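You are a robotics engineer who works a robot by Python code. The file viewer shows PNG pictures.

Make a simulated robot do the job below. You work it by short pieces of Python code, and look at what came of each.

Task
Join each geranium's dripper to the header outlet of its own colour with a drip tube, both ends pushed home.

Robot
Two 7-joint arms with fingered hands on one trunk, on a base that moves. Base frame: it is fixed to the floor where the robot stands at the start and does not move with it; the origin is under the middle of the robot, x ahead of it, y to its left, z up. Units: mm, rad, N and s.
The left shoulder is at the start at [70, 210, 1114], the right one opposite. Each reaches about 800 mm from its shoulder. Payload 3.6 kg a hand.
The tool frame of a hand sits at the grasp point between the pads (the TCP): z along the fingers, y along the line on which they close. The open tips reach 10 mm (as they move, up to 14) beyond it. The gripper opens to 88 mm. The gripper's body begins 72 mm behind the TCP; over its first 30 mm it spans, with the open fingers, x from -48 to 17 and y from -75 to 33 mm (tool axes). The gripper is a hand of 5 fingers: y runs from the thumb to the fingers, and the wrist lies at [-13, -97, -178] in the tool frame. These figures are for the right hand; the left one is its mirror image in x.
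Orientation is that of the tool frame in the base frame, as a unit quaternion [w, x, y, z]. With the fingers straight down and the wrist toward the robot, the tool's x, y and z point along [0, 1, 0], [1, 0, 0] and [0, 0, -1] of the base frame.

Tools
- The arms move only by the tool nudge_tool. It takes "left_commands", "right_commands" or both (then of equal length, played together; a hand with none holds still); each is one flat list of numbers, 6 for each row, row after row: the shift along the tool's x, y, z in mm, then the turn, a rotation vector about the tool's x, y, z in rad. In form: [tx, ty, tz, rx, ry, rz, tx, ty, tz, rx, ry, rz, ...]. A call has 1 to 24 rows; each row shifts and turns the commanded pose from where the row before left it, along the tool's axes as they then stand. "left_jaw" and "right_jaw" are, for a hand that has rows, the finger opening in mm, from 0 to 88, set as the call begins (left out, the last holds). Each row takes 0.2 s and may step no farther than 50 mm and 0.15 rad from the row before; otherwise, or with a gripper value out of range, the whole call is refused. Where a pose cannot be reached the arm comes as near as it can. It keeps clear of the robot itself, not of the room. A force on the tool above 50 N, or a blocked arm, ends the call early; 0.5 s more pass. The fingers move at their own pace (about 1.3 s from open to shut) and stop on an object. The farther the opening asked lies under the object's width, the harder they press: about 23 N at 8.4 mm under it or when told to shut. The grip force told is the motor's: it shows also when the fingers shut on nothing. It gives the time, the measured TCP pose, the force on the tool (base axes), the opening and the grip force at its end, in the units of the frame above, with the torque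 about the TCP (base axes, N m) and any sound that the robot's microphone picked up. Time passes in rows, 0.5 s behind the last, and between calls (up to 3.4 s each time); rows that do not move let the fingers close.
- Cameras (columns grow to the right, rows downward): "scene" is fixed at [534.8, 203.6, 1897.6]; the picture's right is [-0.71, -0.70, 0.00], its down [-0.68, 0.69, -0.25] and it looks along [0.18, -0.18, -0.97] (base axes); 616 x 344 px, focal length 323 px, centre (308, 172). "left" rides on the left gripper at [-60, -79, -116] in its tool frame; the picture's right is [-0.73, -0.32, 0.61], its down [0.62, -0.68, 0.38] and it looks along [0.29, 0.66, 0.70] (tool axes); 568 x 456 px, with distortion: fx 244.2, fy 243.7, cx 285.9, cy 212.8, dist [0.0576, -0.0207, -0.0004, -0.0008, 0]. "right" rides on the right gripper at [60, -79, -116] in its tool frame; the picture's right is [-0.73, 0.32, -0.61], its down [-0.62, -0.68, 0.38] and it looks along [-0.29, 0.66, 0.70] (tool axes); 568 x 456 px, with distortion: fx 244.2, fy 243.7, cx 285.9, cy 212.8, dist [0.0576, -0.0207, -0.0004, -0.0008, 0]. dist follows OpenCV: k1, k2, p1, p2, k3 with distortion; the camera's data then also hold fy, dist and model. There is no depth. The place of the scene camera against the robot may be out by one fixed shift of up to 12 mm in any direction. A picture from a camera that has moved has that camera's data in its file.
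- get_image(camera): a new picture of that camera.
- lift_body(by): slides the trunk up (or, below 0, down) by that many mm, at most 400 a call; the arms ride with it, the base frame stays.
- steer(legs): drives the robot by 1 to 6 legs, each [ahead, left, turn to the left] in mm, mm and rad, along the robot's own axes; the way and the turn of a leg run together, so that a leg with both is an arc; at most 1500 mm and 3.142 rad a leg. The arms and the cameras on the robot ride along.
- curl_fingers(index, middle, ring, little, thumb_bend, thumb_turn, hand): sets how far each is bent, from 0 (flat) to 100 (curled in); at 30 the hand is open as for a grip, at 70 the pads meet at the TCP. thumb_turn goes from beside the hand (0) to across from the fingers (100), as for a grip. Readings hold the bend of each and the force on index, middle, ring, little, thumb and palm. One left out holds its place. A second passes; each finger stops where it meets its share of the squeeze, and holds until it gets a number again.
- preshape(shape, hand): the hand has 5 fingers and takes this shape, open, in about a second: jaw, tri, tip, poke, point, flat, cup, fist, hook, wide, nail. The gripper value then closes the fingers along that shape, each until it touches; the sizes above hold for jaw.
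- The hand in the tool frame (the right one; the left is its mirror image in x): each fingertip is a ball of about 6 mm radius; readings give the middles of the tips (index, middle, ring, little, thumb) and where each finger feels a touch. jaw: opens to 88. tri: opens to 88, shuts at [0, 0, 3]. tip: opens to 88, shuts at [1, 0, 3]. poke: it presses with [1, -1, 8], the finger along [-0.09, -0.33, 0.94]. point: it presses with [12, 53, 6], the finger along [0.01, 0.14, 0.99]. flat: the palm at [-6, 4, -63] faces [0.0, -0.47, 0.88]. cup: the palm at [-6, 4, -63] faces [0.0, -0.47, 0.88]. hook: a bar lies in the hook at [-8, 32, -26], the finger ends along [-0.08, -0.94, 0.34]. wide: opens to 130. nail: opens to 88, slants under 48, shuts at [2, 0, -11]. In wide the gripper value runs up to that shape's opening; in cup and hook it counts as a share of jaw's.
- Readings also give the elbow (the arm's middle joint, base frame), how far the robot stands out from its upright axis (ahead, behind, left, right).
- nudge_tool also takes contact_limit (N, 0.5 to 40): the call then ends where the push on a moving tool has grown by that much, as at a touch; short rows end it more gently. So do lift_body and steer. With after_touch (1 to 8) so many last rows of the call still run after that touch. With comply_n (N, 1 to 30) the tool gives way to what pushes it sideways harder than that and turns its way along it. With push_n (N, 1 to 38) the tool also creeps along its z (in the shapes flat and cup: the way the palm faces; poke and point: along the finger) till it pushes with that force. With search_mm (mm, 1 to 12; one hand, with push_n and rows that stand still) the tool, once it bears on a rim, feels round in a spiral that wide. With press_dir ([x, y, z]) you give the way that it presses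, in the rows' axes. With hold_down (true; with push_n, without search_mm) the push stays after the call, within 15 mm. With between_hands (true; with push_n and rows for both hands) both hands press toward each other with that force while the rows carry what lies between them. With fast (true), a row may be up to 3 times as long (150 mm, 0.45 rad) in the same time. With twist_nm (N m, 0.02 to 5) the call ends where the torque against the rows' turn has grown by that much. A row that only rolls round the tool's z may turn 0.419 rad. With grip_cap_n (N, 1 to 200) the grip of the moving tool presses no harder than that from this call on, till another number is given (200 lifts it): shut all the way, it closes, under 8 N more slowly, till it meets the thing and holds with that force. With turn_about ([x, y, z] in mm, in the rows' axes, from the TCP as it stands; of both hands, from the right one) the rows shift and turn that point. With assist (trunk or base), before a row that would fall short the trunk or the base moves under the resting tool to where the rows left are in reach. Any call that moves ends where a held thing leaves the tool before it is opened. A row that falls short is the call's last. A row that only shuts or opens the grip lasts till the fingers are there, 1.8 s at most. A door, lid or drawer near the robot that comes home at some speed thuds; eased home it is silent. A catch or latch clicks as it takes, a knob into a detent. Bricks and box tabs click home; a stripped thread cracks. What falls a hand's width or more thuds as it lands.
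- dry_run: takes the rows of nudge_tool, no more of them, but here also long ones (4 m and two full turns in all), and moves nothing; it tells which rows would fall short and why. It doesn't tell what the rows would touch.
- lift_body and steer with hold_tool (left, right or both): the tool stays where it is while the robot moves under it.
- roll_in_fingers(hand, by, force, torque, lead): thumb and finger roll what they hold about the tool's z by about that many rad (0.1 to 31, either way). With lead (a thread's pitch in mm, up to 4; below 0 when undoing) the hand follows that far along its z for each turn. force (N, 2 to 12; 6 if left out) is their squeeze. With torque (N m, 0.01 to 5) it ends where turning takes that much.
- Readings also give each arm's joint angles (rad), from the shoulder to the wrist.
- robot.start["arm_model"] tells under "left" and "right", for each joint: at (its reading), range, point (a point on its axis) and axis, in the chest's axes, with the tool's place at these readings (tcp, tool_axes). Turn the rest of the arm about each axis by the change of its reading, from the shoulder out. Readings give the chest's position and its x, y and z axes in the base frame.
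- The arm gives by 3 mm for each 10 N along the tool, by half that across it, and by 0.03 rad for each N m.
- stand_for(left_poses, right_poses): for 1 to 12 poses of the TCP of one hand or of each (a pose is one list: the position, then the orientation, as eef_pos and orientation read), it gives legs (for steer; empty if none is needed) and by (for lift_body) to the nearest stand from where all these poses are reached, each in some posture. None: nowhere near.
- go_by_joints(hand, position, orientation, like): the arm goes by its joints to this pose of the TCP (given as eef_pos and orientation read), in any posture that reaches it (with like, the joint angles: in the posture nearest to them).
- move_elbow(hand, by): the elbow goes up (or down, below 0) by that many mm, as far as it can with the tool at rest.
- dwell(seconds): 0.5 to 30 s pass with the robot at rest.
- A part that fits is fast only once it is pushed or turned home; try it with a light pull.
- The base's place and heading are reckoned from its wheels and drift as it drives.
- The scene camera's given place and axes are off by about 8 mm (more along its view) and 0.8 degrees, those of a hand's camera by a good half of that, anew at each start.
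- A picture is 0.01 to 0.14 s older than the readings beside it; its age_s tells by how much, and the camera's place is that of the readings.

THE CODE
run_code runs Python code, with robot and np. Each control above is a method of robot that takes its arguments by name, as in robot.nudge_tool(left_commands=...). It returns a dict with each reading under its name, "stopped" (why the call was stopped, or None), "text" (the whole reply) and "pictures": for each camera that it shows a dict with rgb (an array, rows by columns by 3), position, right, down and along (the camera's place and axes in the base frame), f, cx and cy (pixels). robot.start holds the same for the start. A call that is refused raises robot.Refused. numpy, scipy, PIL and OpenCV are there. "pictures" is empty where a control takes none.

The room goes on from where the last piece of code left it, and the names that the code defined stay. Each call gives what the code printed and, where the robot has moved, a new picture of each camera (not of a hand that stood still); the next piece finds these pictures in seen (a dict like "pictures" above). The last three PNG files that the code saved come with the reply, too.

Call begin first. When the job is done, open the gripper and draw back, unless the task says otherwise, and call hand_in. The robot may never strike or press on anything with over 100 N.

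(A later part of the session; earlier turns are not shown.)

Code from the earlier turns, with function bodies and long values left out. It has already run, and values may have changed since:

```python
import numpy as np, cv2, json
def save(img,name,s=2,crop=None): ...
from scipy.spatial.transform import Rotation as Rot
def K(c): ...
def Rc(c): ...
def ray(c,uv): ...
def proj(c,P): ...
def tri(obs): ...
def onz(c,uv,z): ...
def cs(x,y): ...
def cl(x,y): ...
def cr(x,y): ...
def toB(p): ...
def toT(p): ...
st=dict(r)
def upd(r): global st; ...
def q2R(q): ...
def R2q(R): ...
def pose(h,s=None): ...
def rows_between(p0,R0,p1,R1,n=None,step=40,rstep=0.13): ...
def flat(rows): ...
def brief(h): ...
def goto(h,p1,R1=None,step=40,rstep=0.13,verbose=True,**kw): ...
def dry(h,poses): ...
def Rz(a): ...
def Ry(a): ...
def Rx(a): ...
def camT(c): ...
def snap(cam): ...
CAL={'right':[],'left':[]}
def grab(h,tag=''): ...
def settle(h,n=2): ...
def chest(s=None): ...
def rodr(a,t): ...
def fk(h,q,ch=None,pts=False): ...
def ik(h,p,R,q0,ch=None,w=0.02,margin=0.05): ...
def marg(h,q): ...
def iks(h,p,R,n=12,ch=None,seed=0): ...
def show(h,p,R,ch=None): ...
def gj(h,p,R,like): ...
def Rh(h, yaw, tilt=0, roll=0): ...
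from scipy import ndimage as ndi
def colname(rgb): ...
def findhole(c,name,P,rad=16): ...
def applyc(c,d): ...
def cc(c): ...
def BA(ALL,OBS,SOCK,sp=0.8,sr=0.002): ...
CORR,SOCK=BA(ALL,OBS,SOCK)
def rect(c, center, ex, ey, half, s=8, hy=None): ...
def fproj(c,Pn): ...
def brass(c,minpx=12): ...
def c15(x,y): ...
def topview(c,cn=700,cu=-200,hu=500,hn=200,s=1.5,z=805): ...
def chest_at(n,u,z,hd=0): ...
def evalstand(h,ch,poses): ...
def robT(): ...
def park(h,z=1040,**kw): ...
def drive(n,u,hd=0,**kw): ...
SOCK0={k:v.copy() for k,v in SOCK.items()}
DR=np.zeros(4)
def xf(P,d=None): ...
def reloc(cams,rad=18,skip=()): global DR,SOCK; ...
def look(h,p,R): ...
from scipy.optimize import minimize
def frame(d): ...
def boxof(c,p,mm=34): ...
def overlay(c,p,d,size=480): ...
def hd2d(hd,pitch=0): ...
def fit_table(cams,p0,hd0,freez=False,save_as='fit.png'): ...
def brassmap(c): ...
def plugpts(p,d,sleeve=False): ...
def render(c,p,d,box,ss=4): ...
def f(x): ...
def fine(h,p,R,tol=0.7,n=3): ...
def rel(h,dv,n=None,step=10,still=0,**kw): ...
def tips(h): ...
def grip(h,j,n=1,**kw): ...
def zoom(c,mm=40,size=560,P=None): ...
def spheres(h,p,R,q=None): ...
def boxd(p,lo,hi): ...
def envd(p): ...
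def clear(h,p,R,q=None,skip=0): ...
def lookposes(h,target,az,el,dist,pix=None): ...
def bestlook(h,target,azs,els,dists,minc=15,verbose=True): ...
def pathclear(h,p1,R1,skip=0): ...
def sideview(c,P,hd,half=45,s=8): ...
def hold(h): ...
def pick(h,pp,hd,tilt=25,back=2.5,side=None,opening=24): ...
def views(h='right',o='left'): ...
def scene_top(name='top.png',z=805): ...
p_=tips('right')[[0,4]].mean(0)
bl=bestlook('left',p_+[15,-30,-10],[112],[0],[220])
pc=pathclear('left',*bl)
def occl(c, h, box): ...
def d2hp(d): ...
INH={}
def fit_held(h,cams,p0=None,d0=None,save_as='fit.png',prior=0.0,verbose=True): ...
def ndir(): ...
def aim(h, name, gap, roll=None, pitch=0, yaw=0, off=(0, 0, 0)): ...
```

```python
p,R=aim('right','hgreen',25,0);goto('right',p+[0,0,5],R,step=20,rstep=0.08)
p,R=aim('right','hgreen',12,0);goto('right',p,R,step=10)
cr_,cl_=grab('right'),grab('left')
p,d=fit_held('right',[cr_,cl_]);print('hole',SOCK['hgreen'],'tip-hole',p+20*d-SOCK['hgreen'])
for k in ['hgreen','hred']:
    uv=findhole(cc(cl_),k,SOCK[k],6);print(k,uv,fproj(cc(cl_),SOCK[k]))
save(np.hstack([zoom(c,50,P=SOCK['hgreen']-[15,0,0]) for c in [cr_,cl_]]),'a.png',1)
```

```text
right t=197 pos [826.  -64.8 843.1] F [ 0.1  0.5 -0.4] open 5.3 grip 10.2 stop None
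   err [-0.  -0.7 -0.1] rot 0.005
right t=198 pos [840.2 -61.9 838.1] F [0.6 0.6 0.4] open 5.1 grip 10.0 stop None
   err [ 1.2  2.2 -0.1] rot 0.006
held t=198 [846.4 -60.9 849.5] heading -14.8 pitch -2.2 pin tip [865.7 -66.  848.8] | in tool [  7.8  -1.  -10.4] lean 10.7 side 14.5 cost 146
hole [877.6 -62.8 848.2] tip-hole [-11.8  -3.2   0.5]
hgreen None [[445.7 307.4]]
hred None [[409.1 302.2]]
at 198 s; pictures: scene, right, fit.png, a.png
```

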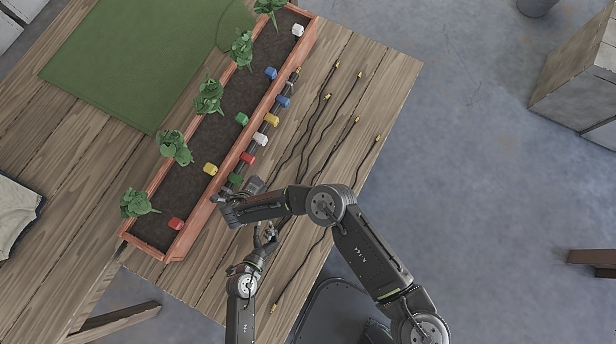

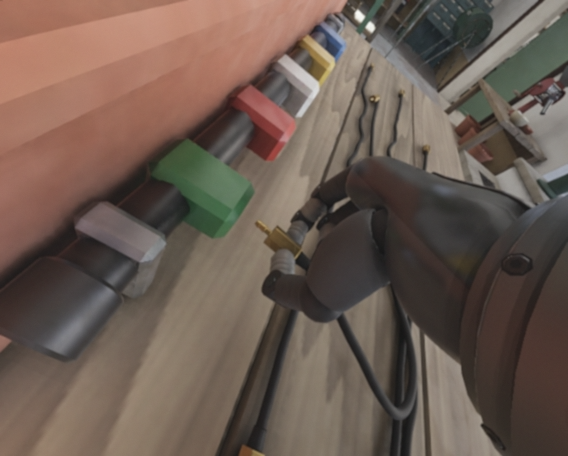

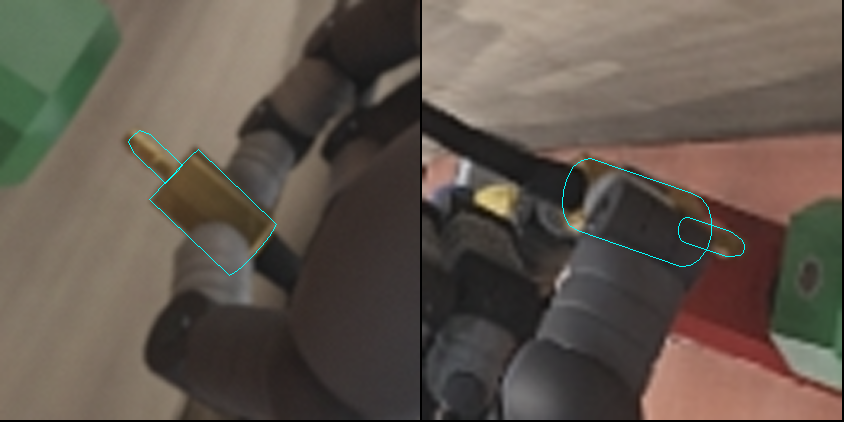

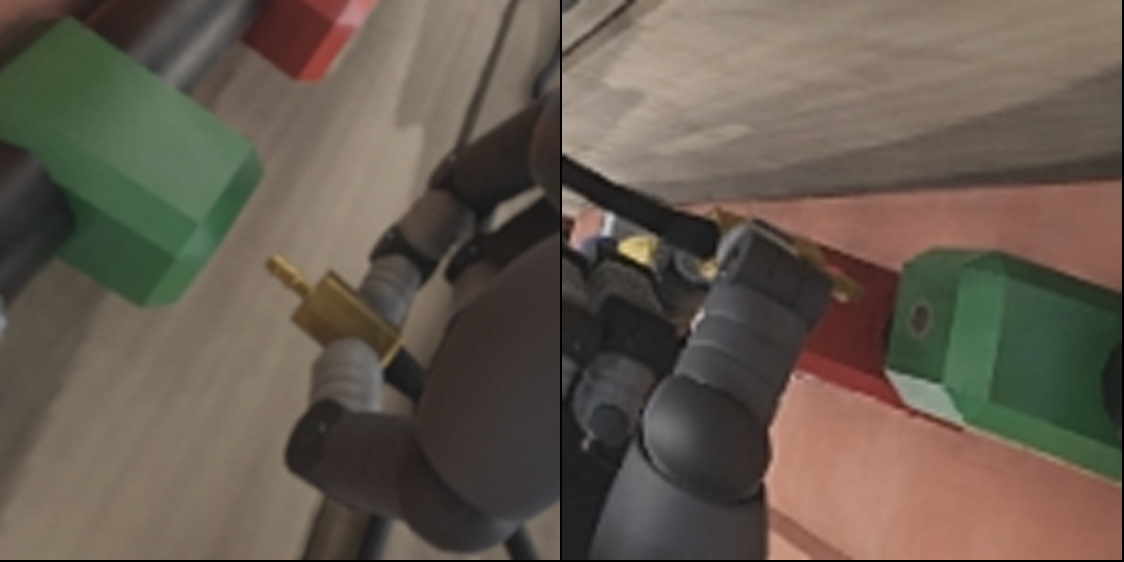

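```python
p,R=aim('right','hgreen',7)
q,e,er,_=ik('right',p,R,np.array(st['right_joint angles']));print(np.round([envd(a)-r for a,r in spheres('right',p,R,q)]),clear('right',p,R,q))
goto('right',p,R,step=10,rstep=0.06);hold('right')
cr_,cl_=grab('right'),grab('left')
p,d=fit_held('right',[cr_,cl_]);print('tip-hole',p+20*d-SOCK['hgreen'])
save(np.hstack([zoom(c,50,P=SOCK['hgreen']-[15,0,0]) for c in [cr_,cl_]]),'a.png',1)
```

```text
[ 11.  13.  27.  43.  71.  32.  60. 128. 191. 257. 300.] (np.float64(11.016127358025528), np.float64(40.349078459317866))
right t=200 pos [845.4 -64.2 836.8] F [0.8 0.7 0.7] open 5.2 grip 10.3 stop None
   err [0.1 1.2 0.2] rot 0.003
   tips [3.5, 6.9, -10.0] [5.2, -12.3, -10.2] ff [10.8, 0.0, 0.1, 0.0, 11.1, 0.0] ['right_touch: [[4.0, 3.7, -10.4], -, -, -, [3.6, -8.1, -11.6]]']
held t=200 [850.2 -63.1 847.1] heading 2.3 pitch -0.7 pin tip [870.2 -62.3 846.8] | in tool [ 6.8  0.2 -9.2] lean 11.5 side 12.4 cost 146
tip-hole [-7.3  0.5 -1.4]
at 200 s; pictures: scene, right, fit.png, a.png
```

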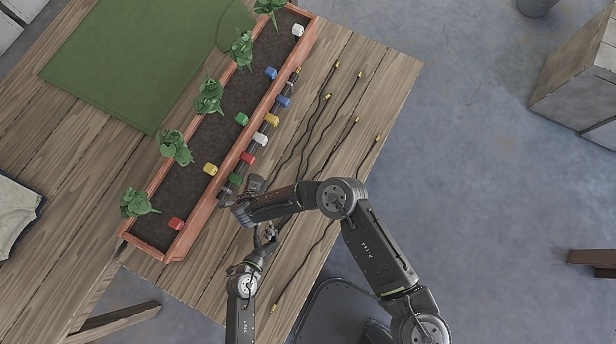

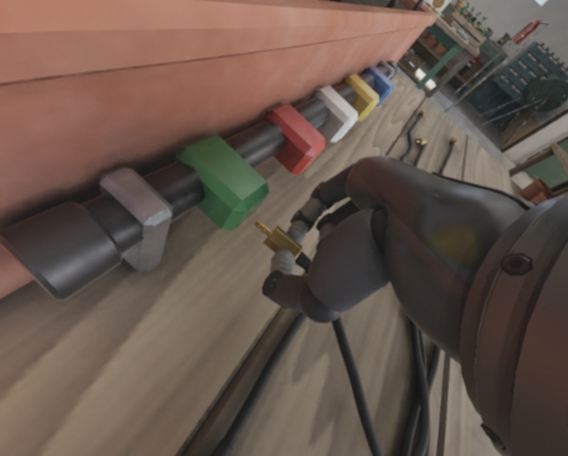

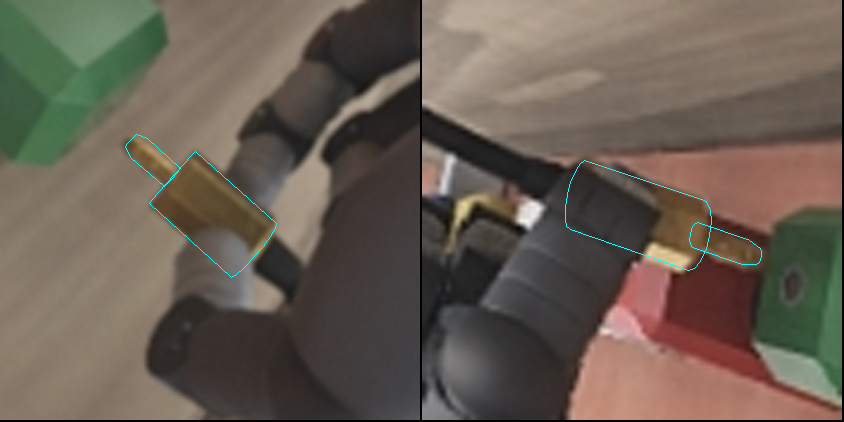

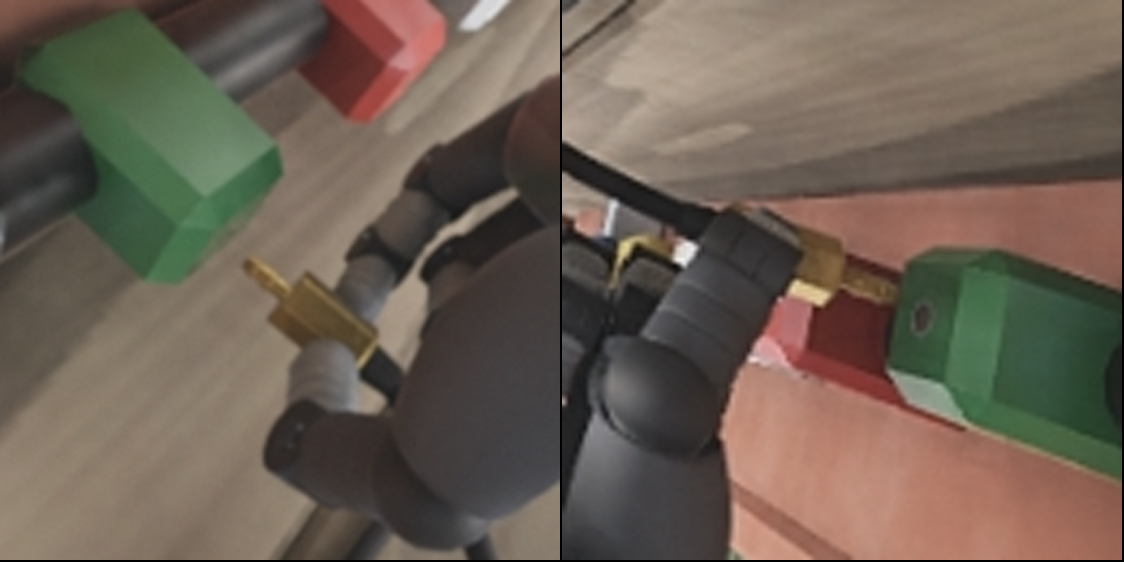

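```python
def blockedges(w=15,ch=4,f=4,w2=11.5,ch2=2.5,Lb=22):
    def octa(w,c): return np.array([[w,w-c],[w-c,w],[-(w-c),w],[-w,w-c],[-w,-(w-c)],[-(w-c),-w],[w-c,-w],[w,-(w-c)]])
    A=np.c_[np.zeros(8),octa(w2,ch2)];B=np.c_[np.full(8,f),octa(w,ch)];C=np.c_[np.full(8,Lb),octa(w,ch)]
    faces=[A]+[np.array([A[i],A[(i+1)%8],B[(i+1)%8],B[i]]) for i in range(8)]+[np.array([B[i],B[(i+1)%8],C[(i+1)%8],C[i]]) for i in range(8)]
    return faces
def visedges(c,H,faces,yaw=0):
    E={}
    for F in faces:
        nrm=np.cross(F[1]-F[0],F[2]-F[0]);cen=F.mean(0)
        if nrm@(cen-[12,0,0])<0: nrm=-nrm
        if nrm@(c['position']-H-cen)/np.linalg.norm(nrm)/np.linalg.norm(c['position']-H)<0.03: continue
        for i in range(len(F)):
            a,b=F[i],F[(i+1)%len(F)]
            if a[0]>20 and b[0]>20: continue
            E[tuple(np.round((a+b)/2,2))]=(a+H,b+H)
    return list(E.values())
def drawblock(c,H,faces,size=420,mm=30,extra=None):
    x0,y0,x1,y1=boxof(c,H,mm);s=size/max(x1-x0,y1-y0)
    im=cv2.resize(np.ascontiguousarray(c['rgb'][y0:y1,x0:x1]),None,fx=s,fy=s,interpolation=cv2.INTER_CUBIC)
    tr=lambda P:tuple(int(round(v)) for v in (fproj(c,P)[0]-[x0,y0]+0.5)*s-0.5)
    for a,b in visedges(c,H,faces): cv2.line(im,tr(a),tr(b),(255,0,255),1)
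    cv2.circle(im,tr(H),2,(255,0,255),-1)
    out=np.zeros((size+2,size+2,3),np.uint8);out[:im.shape[0],:im.shape[1]]=im;return out
V=[(CAL['left'][1],'hblue'),(CAL['left'][4],'dgreen'),(CAL['left'][5],'dyellow'),(CAL['left'][3],'hgreen'),(CAL['left'][4],'hyellow'),(CAL['right'][8],'hyellow')]
def exact(c,H,name):
    c=cc(c);uv=findhole(c,name,H,5)
    if uv is not None:
        o_,v=ray(c,uv);c['position']=c['position']+(H-o_)-v*((H-o_)@v)
    return c
VC=[(exact(c,SOCK0[k],k),SOCK0[k]) for c,k in V]
ims=[rect(c,H,[0,-1,0],[0,0,1],22,s=10) for c,H in VC[:3]]
ims2=[drawblock(c,H,blockedges(),439) for c,H in VC[3:]]
save(np.vstack([np.hstack(ims),np.hstack(ims2)]),'a.png',1)
```

```text
at 200 s; pictures: a.png
```

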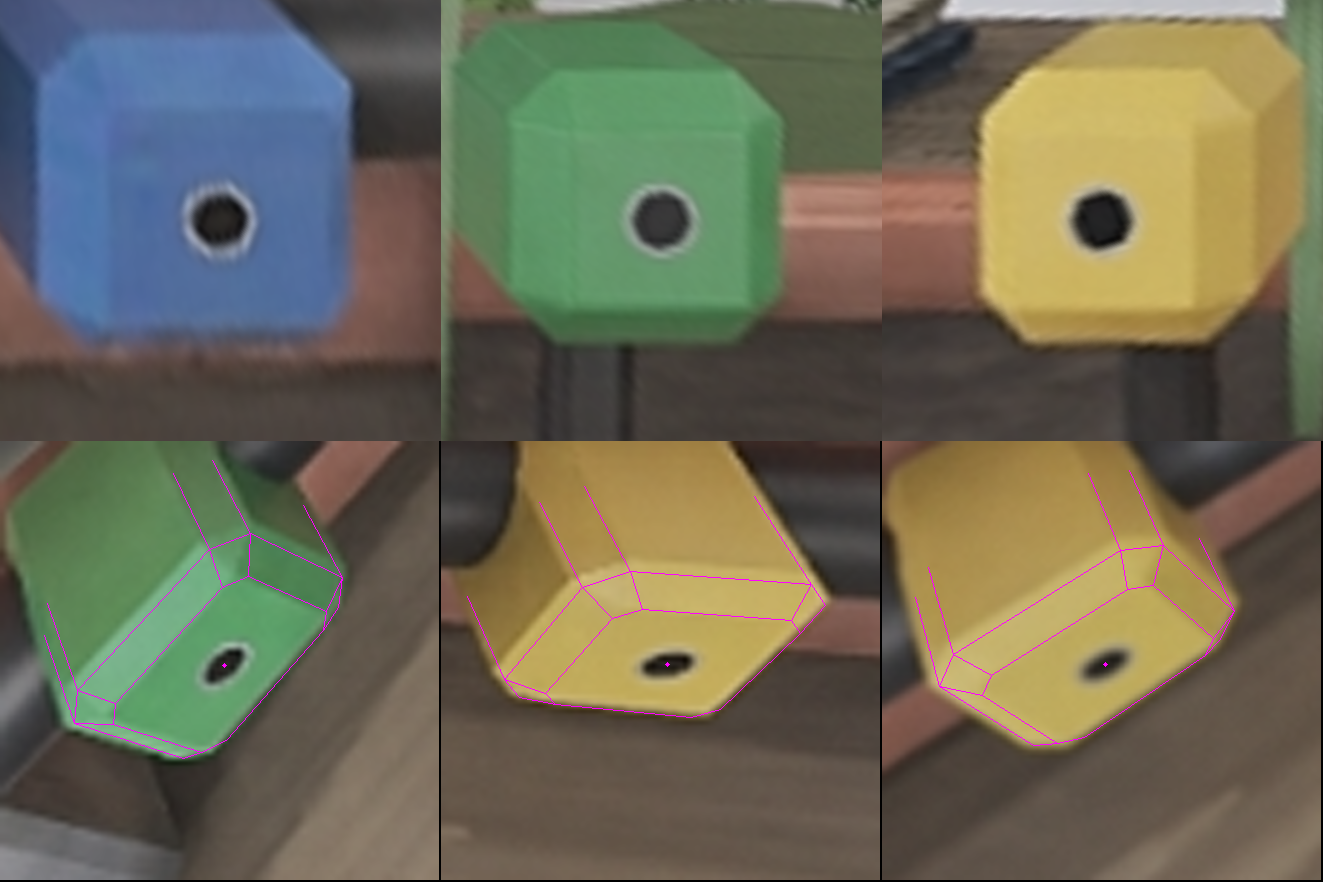

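```python
BL={'h':blockedges(16,5,5,11,0.01),'d':blockedges(13.5,4.5,4.5,9,0.01)}
def gradimg(c):
    im=np.log(c['rgb'].astype(np.float32)+15);im=cv2.GaussianBlur(im,(0,0),0.7)
    return cv2.Sobel(im,cv2.CV_32F,1,0)/8,cv2.Sobel(im,cv2.CV_32F,0,1)/8
def edgescore(c,G,H,faces):
    pts=[];nr=[]
    for a,b in visedges(c,H,faces):
        n=int(np.linalg.norm(a-b)/1.0)
        if n<3: continue
        uv=fproj(c,a+np.linspace(.1,.9,n)[:,None]*(b-a));t=uv[-1]-uv[0];L_=np.linalg.norm(t)
        if L_<3: continue
        pts.append(uv);nr.append(np.tile([-t[1]/L_,t[0]/L_],(n,1)))
    pts=np.concatenate(pts);nr=np.concatenate(nr)
    def sc(sh):
        q=(pts+sh)[:,::-1].T
        g=np.stack([ndi.map_coordinates(G[0][...,k],q,order=1)*nr[:,0]+ndi.map_coordinates(G[1][...,k],q,order=1)*nr[:,1] for k in range(3)],1)
        return np.sqrt(np.linalg.norm(g,axis=1)+0.01).mean()
    return sc
def tie(c,name,rng=4,H=None,verbose=False):
    # corrected camera, shifted so the socket block falls on its edges in the picture
    c=cc(c) if 'tied' not in c else dict(c);H=SOCK[name] if H is None else H
    sc=edgescore(c,gradimg(c),H,BL[name[0]])
    gr=[(sc(np.array([a,b])),a,b) for a in np.arange(-rng,rng+.1,1) for b in np.arange(-rng,rng+.1,1)]
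    x0=np.array(max(gr)[1:]);sh=minimize(lambda x:-sc(x),x0,method='Nelder-Mead',options=dict(initial_simplex=[x0,x0+[.5,0],x0+[0,.5]],xatol=0.02)).x
    o_,v=ray(c,fproj(c,H)[0]+sh);dp=(H-o_)-v*((H-o_)@v);c['position']=c['position']+dp;c['tied']=True
    if verbose: print('tie',c['hand'],sh,'mm',dp)
    return c
def cc(c): return c if 'tied' in c else applyc(c,CORR[c['hand']])
for (c,H),(_,k) in zip(VC,V):
    c['tied']=True;tie(c,k,H=H,verbose=True)
tr_,tl_=tie(cr_,'hgreen',verbose=True),tie(cl_,'hgreen',verbose=True)
p,d=fit_held('right',[tr_,tl_]);print('tip-hole',p+20*d-SOCK['hgreen'])
save(np.hstack([drawblock(c,SOCK['hgreen'],BL['h']) for c in [tr_,tl_]]+[drawblock(*VC[3],BL['h']),drawblock(*VC[2],BL['d'])]),'a.png',1)
```

```text
tie left [-0.1 -0.1] mm [-0.1 -0.  -0.1]
tie left [ 0.3 -0.3] mm [ 0.   0.1 -0.1]
tie left [-0.4  0.2] mm [ 0.1 -0.2  0.1]
tie left [-0.2 -0. ] mm [-0.1 -0.1 -0.1]
tie left [-0.  -0.1] mm [-0.1 -0.  -0. ]
tie right [0. 0.] mm [0. 0. 0.]
tie right [ 0.9 -1.1] mm [-0.1  0.6 -0.5]
tie left [-0.9  1.4] mm [ 0.4  0.3 -1.3]
held t=200 [850.1 -63.1 845.6] heading 3.4 pitch 1.1 pin tip [870.1 -61.9 846. ] | in tool [ 6.4  0.2 -7.8] lean 9.6 side 11.3 cost 134
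tip-hole [-7.5  0.9 -2.2]
at 200 s; pictures: fit.png, a.png
```

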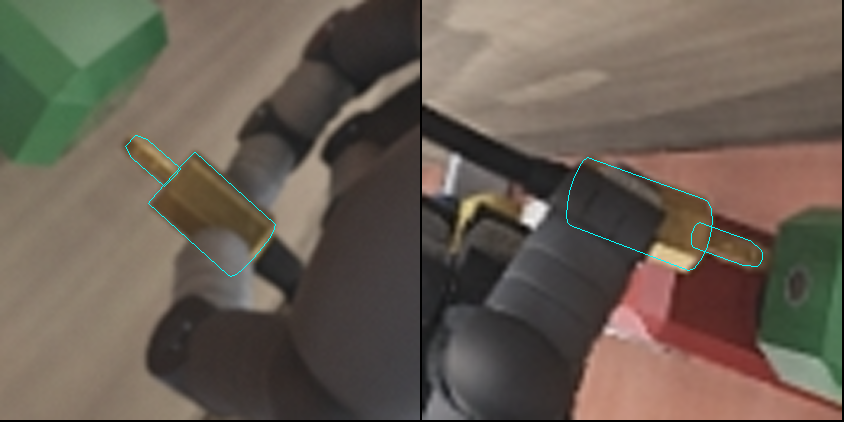

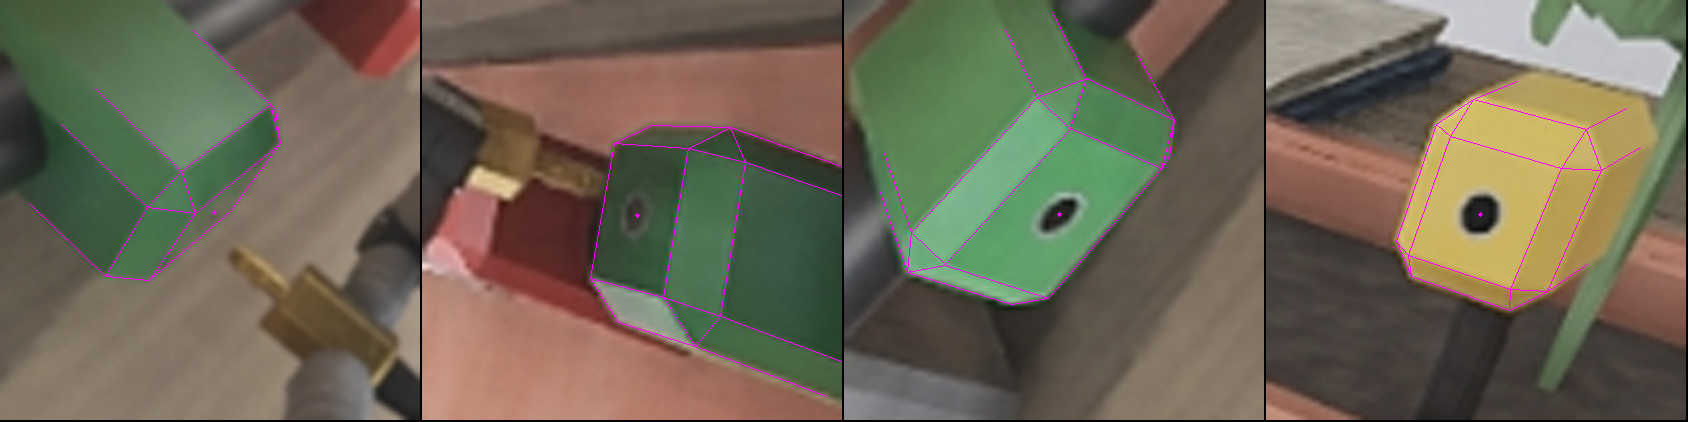

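```python
def meas(h,name,both=True,prior=0.0):
    o='left' if h=='right' else 'right'
    cams=[tie(grab(k),name) for k in ([h,o] if both else [h])]
    p,d=fit_held(h,cams,save_as=None,prior=prior);e=p+20*d-SOCK[name];print('   tip-hole',e)
    ims=[]
    for c in cams:
        H=SOCK[name];x0,y0,x1,y1=boxof(c,H-[12,0,0],36);size=600;s=size/max(x1-x0,y1-y0)
        im=cv2.resize(np.ascontiguousarray(c['rgb'][y0:y1,x0:x1]),None,fx=s,fy=s,interpolation=cv2.INTER_CUBIC)
        im=(255*(im/255.)**0.75).astype(np.uint8)
        tr=lambda P:((fproj(c,P)-[x0,y0]+0.5)*s-0.5).round().astype(np.int32)
        for a,b in visedges(c,H,BL[name[0]]): cv2.line(im,tuple(tr(a)[0].tolist()),tuple(tr(b)[0].tolist()),(255,0,255),1)
        cv2.circle(im,tuple(tr(H)[0].tolist()),2,(255,0,255),-1)
        for Pn in plugpts(p,d): cv2.polylines(im,[cv2.convexHull(tr(Pn))],True,(0,255,255),1)
        out=np.zeros((size+2,size+2,3),np.uint8);out[:im.shape[0],:im.shape[1]]=im;ims.append(out)
    meas.img=np.hstack(ims);save(meas.img,'meas.png',1)
    return e,d
rel('right',[5,-0.9,2.2],n=2)
e,d=meas('right','hgreen')
```

```text
right t=201 pos [849.5 -66.6 838. ] F [ 0.5 -0.3 -0.2] open 5.1 grip 10.5 stop None
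held t=201 [854.1 -64.3 847.3] heading 10.0 pitch -1.4 pin tip [873.8 -60.8 846.8] | in tool [ 6.7 -1.  -8.2] lean 12.0 side 4.7 cost 137
   tip-hole [-3.7  2.  -1.4]
at 202 s; pictures: scene, right, meas.png
```

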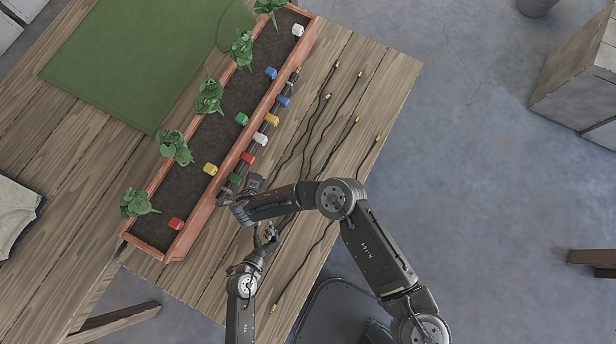

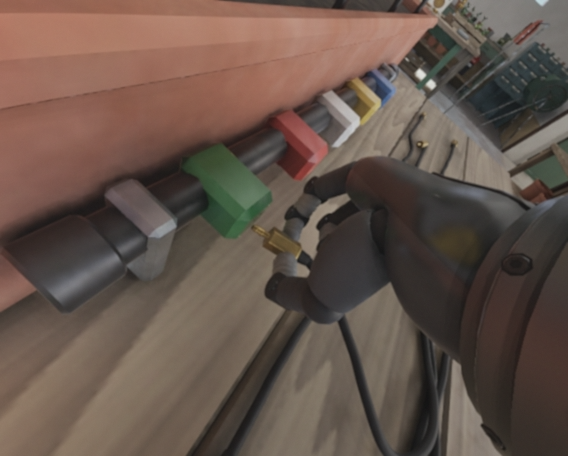

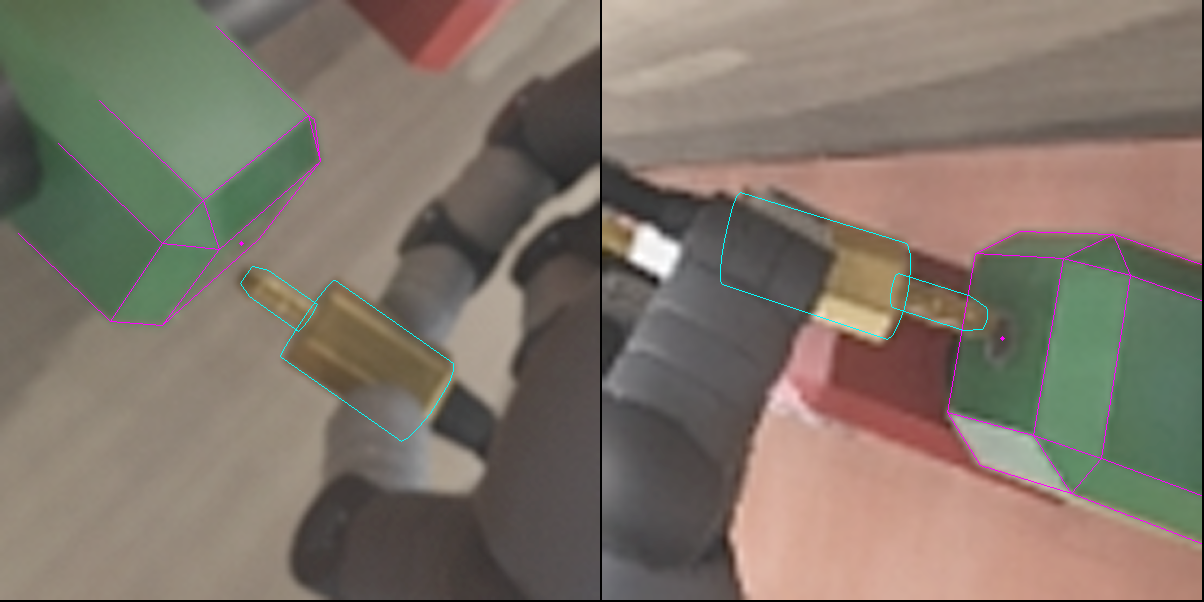

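```python
ims=[]
for i in range(12):
    r=upd(robot.dwell(seconds=0.5));c=grab('right')
    ims.append(c['rgb'][175:295,235:355])
    print(st['time'],st['right_fingertips'][0],st['right_fingertips'][4],st['right_finger_force'],st['right_bend'])
save(np.vstack([np.hstack(ims[:6]),np.hstack(ims[6:])]),'a.png',2.2)
```

```text
203.8 [3.1, 7.2, -9.2] [4.7, -11.9, -11.1] 10.0 [74.0, 100.0, 100.0, 100.0, 50.0, 100.0]
204.3 [3.1, 7.2, -9.2] [4.7, -11.9, -11.1] 10.3 [74.0, 100.0, 100.0, 100.0, 50.0, 100.0]
204.8 [2.9, 7.2, -9.7] [4.7, -11.9, -11.1] 10.3 [74.0, 100.0, 100.0, 100.0, 50.0, 100.0]
205.4 [2.9, 7.2, -9.7] [4.7, -11.9, -11.1] 10.3 [74.0, 100.0, 100.0, 100.0, 50.0, 100.0]
205.9 [3.7, 6.9, -10.2] [3.8, -12.2, -11.1] 10.1 [74.0, 100.0, 100.0, 100.0, 50.0, 100.0]
206.4 [3.7, 6.9, -10.2] [3.8, -12.2, -11.1] 10.4 [74.0, 100.0, 100.0, 100.0, 50.0, 100.0]
206.9 [3.7, 6.9, -10.2] [3.5, -11.7, -11.6] 10.2 [74.0, 100.0, 100.0, 100.0, 50.0, 100.0]
207.6 [3.7, 6.9, -10.2] [1.6, -11.5, -10.7] 10.4 [74.0, 100.0, 100.0, 100.0, 50.0, 100.0]
208.1 [3.7, 6.9, -10.2] [1.6, -11.5, -10.7] 10.0 [74.0, 100.0, 100.0, 100.0, 50.0, 100.0]
208.6 [3.7, 6.9, -10.2] [1.6, -11.5, -10.7] 10.2 [74.0, 100.0, 100.0, 100.0, 50.0, 100.0]
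209.1 [3.7, 6.9, -10.2] [1.6, -11.5, -10.7] 10.1 [74.0, 100.0, 100.0, 100.0, 50.0, 100.0]
209.6 [3.7, 6.9, -10.2] [1.6, -11.5, -10.7] 9.7 [74.0, 100.0, 100.0, 100.0, 50.0, 100.0]
at 210 s; pictures: scene, a.png
```

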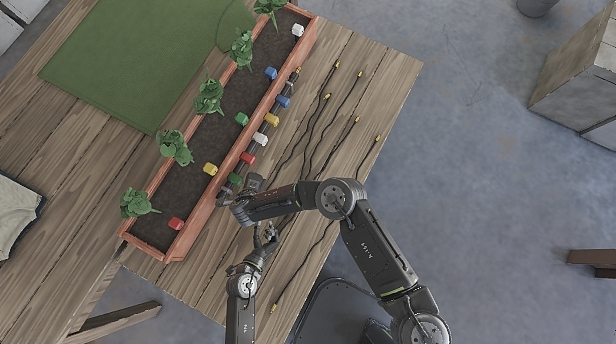

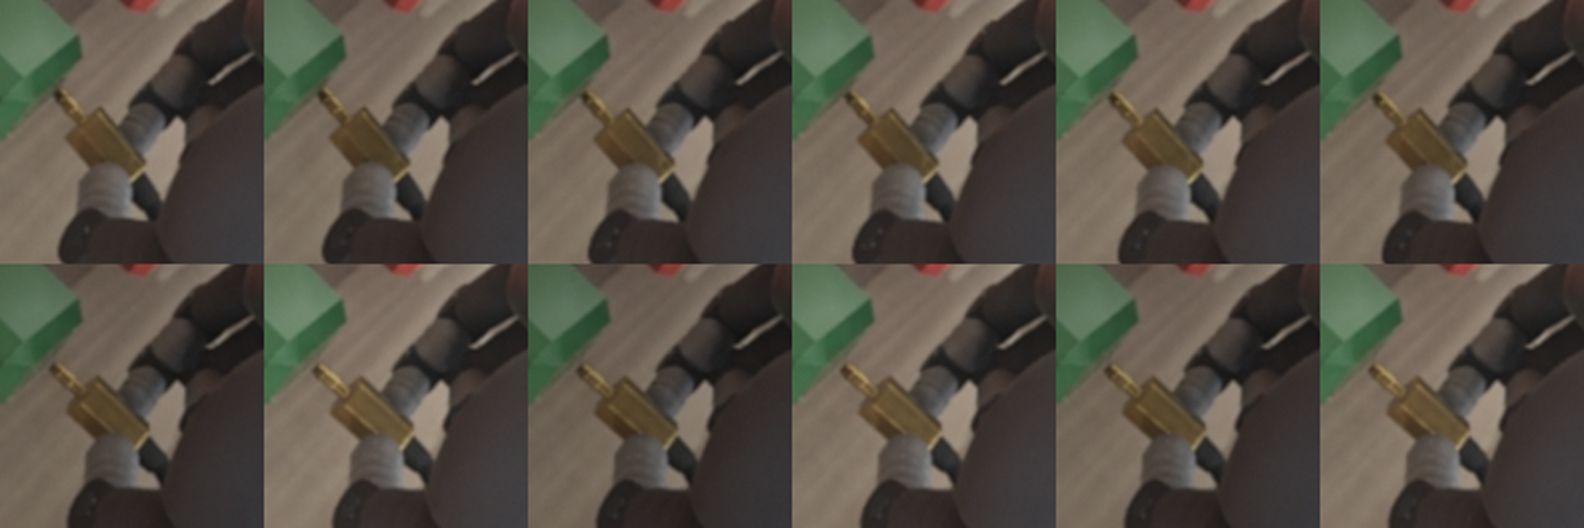

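```python
def path(h,dvs,**kw):
    p,R=pose(h)
    r=upd(robot.nudge_tool(**{h+'_commands':flat([list(R.T@np.array(dv,float))+[0,0,0] for dv in dvs])},**kw));brief(h);return r
e,d=meas('right','hgreen')
path('right',[[0,-e[1],-e[2]]]+[[(-e[0]+4)/5,0,0]]*5,contact_limit=4);hold('right')
e,d=meas('right','hgreen')
```

```text
held t=210 [854.3 -65.  847.3] heading 4.3 pitch 7.0 pin tip [874.1 -63.5 849.7] | in tool [ 6.7 -0.4 -8.1] lean 3.6 side 10.4 cost 140
   tip-hole [-3.5 -0.7  1.5]
right t=212 pos [855.1 -67.7 836.7] F [-2.5 -0.5 -0.4] open 5.8 grip 18.3 stop stopped in row 6 (right hand): the force on the tool changed by as much as was asked; the commanded pose now lies on the row's line, as far along as the tool got
   tips [3.1, 7.0, -11.4] [2.0, -10.8, -11.1] ff [16.8, 0.1, 0.0, 0.1, 16.4, 0.0] ['right_touch: [[2.8, 4.9, -10.6], -, -, -, [2.1, -7.9, -12.1]]']
held t=212 [858.6 -65.8 846.1] heading 5.6 pitch 4.3 pin tip [878.4 -63.9 847.6] | in tool [ 5.5 -0.8 -8.6] lean 6.3 side 9.0 cost 113
   tip-hole [ 0.9 -1.1 -0.6]
at 212 s; pictures: scene, right, meas.png
```

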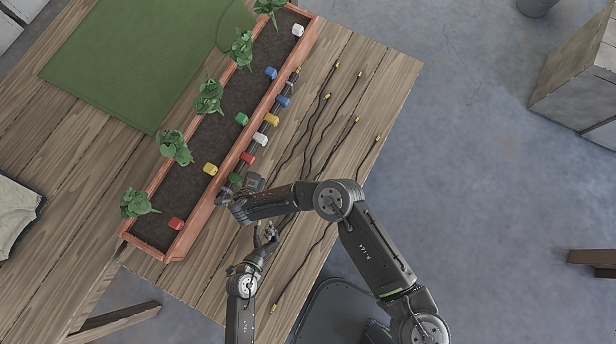

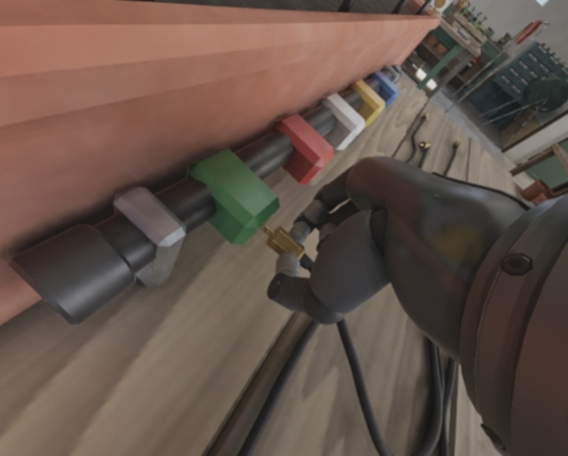

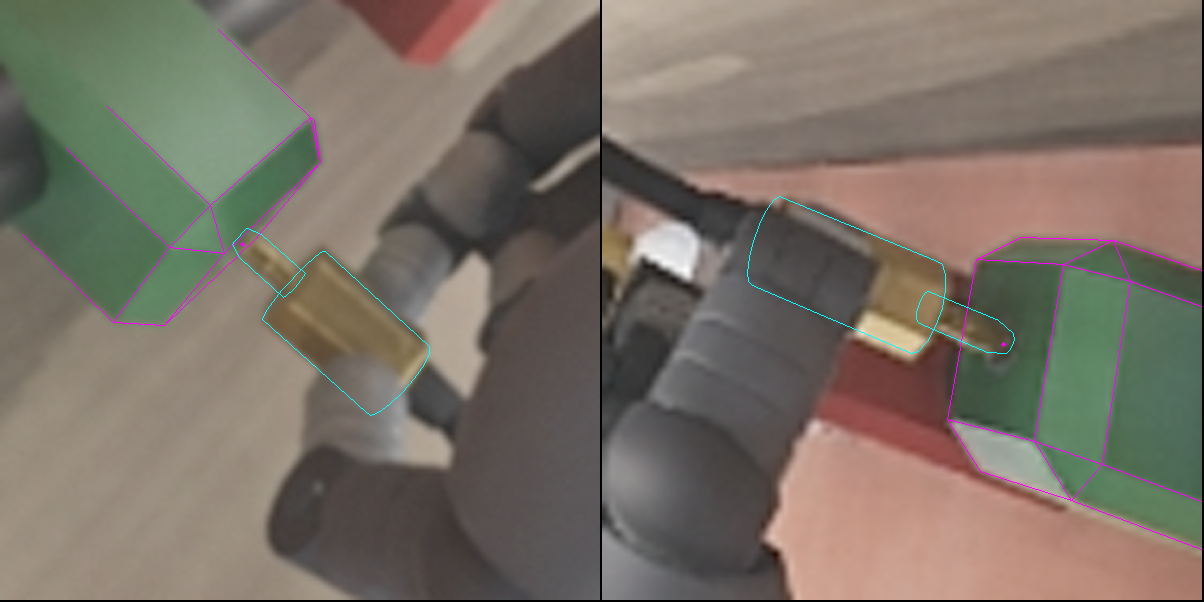

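```python
def pdir(h): return [float(v) for v in pose(h)[1].T@ndir()]
def sounds():
    return [l for l in st['text'].split('\n') if any(w in l.lower() for w in ['sound','heard','click','thud','microphone','search','sank','sunk'])]
path('right',[[0,0.6,0.45]]*4+[[0,0,0]]*3,push_n=3,press_dir=pdir('right'));hold('right');print(sounds())
e,d=meas('right','hgreen')
```

```text
right t=213 pos [853.9 -64.8 838.4] F [-3.1 -0.5 -1. ] open 4.3 grip 23.0 stop None
   tips [3.5, 6.6, -10.6] [2.6, -11.4, -11.6] ff [21.8, 0.0, 0.1, 0.1, 20.1, 0.0] ['right_touch: [[3.6, 4.7, -10.5], -, -, -, [3.2, -6.9, -12.3]]']
[]
held t=213 [858.2 -63.4 848. ] heading -4.5 pitch -3.8 pin tip [878.1 -65.  846.6] | in tool [ 6.2 -0.2 -8.6] lean 14.7 side 19.0 cost 155
   tip-hole [ 0.6 -2.2 -1.6]
at 213 s; pictures: scene, meas.png
```

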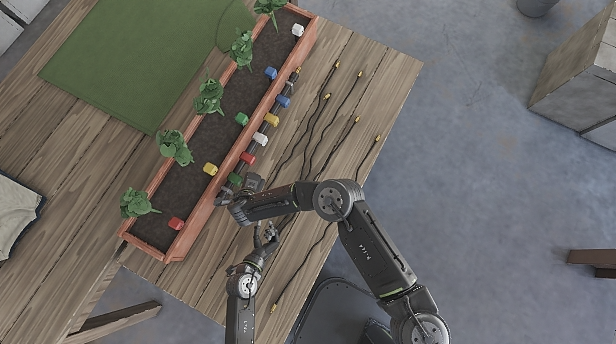

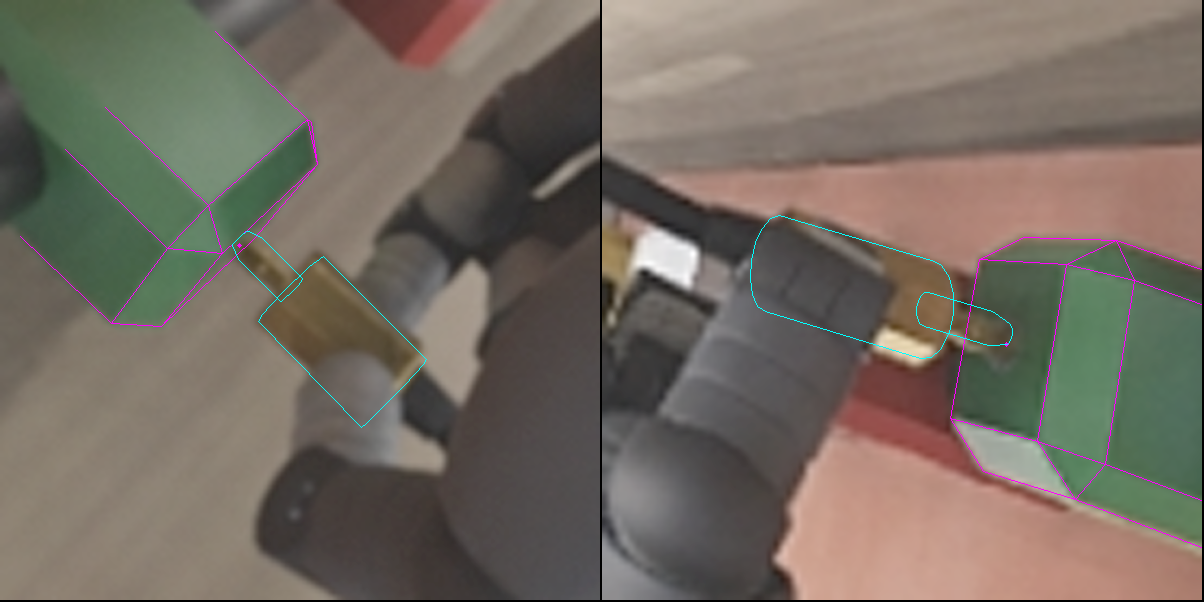

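```python
def raw(h,name,mm=20,both=True):
    o='left' if h=='right' else 'right';ims=[]
    for k in ([h,o] if both else [h]):
        c=tie(grab(k),name);im=zoom(c,mm,600,SOCK[name]-[6,0,0]);ims.append((255*(im/255.)**0.65).astype(np.uint8))
    save(np.hstack(ims),'raw.png',1)
raw('right','hgreen')
c=tie(grab('left'),'hgreen');b=boxof(c,SOCK['hgreen']-[12,0,0],30)
save((brassmap(c)[b[1]:b[3],b[0]:b[2]]*255).astype(np.uint8),'m.png',6)
```

```text
at 213 s; pictures: raw.png, m.png
```

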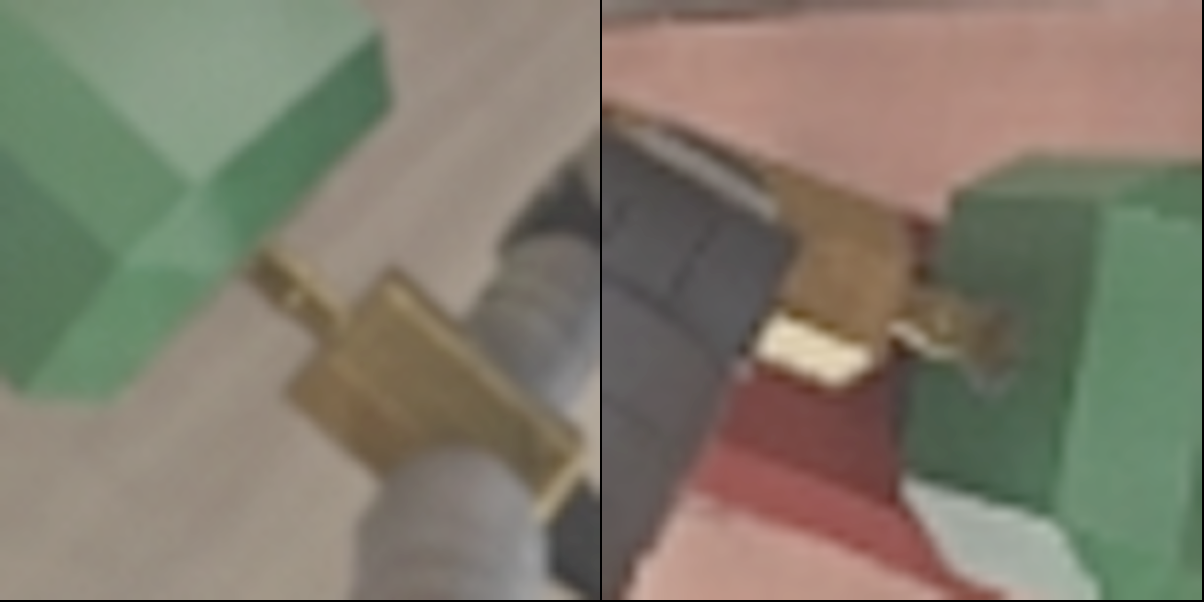

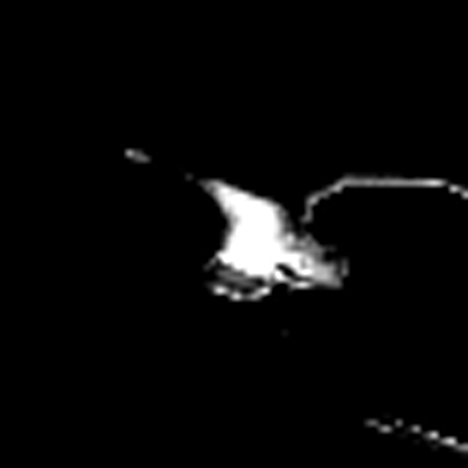

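```python
def brassmap(c):
    im=c['rgb'].astype(float);r,g,b=im[...,0],im[...,1],im[...,2]
    v=(g-b)/(g+12)
    m=np.clip((v-0.15)/0.12,0,1)
    m=np.maximum(m,np.clip((g-b-28)/12,0,1)*np.clip((g-170)/20,0,1))
    return m*(r>=g-5)
path('right',[[0,0,0]]*6,push_n=8,press_dir=pdir('right'));hold('right');print(sounds())
e,d=meas('right','hgreen');raw('right','hgreen')
```

```text
right t=214 pos [855.8 -65.2 838.7] F [-6.4 -2.3 -1.9] open 4.4 grip 23.3 stop None
   tips [3.5, 6.6, -10.6] [2.6, -11.4, -11.6] ff [22.5, 0.1, 0.0, 0.1, 21.0, 0.1] ['right_touch: [[3.1, 4.9, -10.4], -, -, -, [1.5, -6.9, -11.5]]']
[]
held t=214 [859.1 -63.8 848.4] heading -4.5 pitch -5.8 pin tip [878.9 -65.3 846.4] | in tool [ 5.2 -0.5 -8.9] lean 16.9 side 18.9 cost 143
   tip-hole [ 1.4 -2.5 -1.9]
at 215 s; pictures: scene, meas.png, raw.png
```

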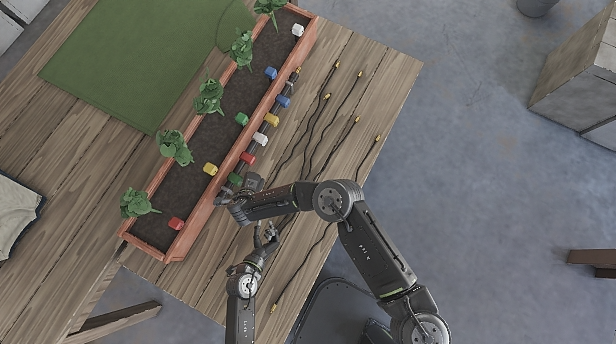

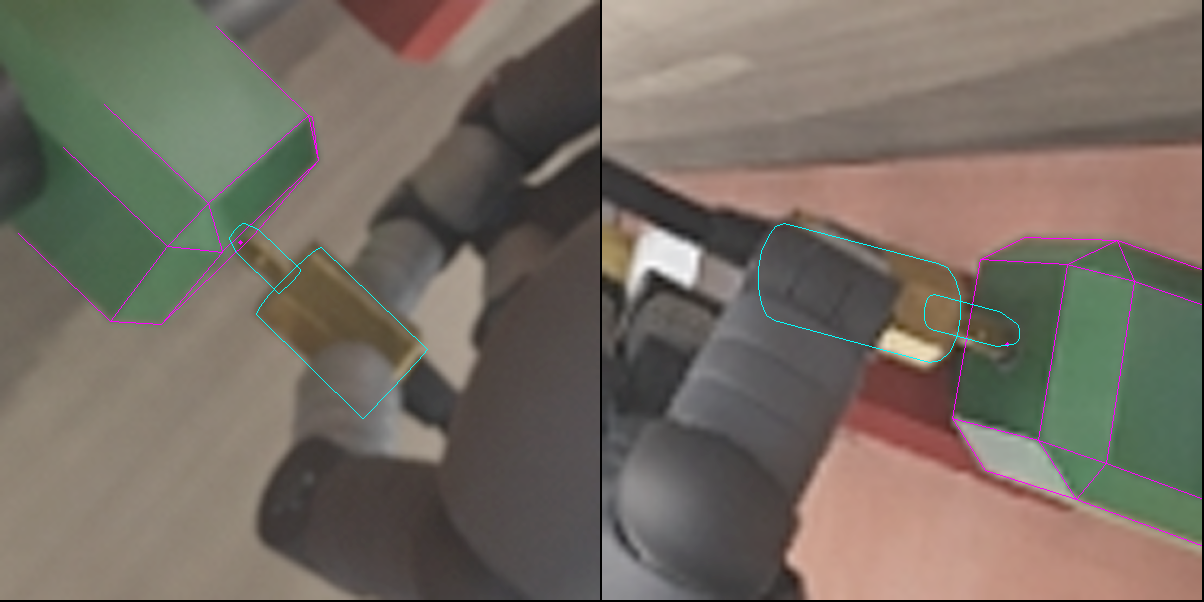

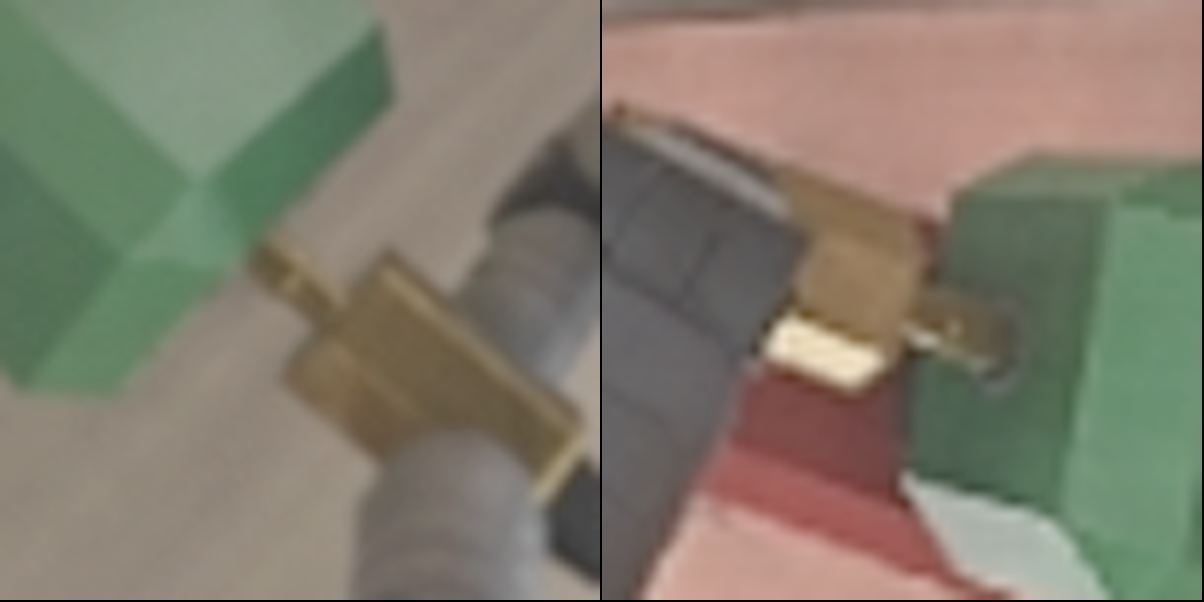

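```python
r=path('right',[[0,0,0]]*4,push_n=12,search_mm=3,press_dir=pdir('right'));hold('right');print(r['text'].split('\n')[-3:])
e,d=meas('right','hgreen');raw('right','hgreen')
```

```text
right t=231 pos [858.  -67.2 839. ] F [-1.9  2.5  0.5] open 4.5 grip 22.5 stop None
   tips [2.4, 5.9, -10.8] [2.9, -11.8, -10.6] ff [20.8, 0.1, 0.1, 0.0, 22.8, 0.0] ['right_touch: [[4.5, 3.0, -9.9], -, -, -, [2.3, -8.4, -10.6]]']
['stands out: [638.0, 267.0, 267.0, 460.0]', 'chest position: [153.2, 337.0, 1192.5]', 'chest axes: [[0.9583, 0.2857, -0.003], [-0.2857, 0.9583, 0.0007], [0.0031, 0.0002, 1.0]]']
held t=231 [860.5 -64.6 849.4] heading 0.6 pitch -5.9 pin tip [880.4 -64.4 847.4] | in tool [ 5.2 -1.4 -9.6] lean 18.0 side 15.1 cost 145
   tip-hole [ 2.9 -1.6 -0.9]
at 231 s; pictures: scene, meas.png, raw.png
```

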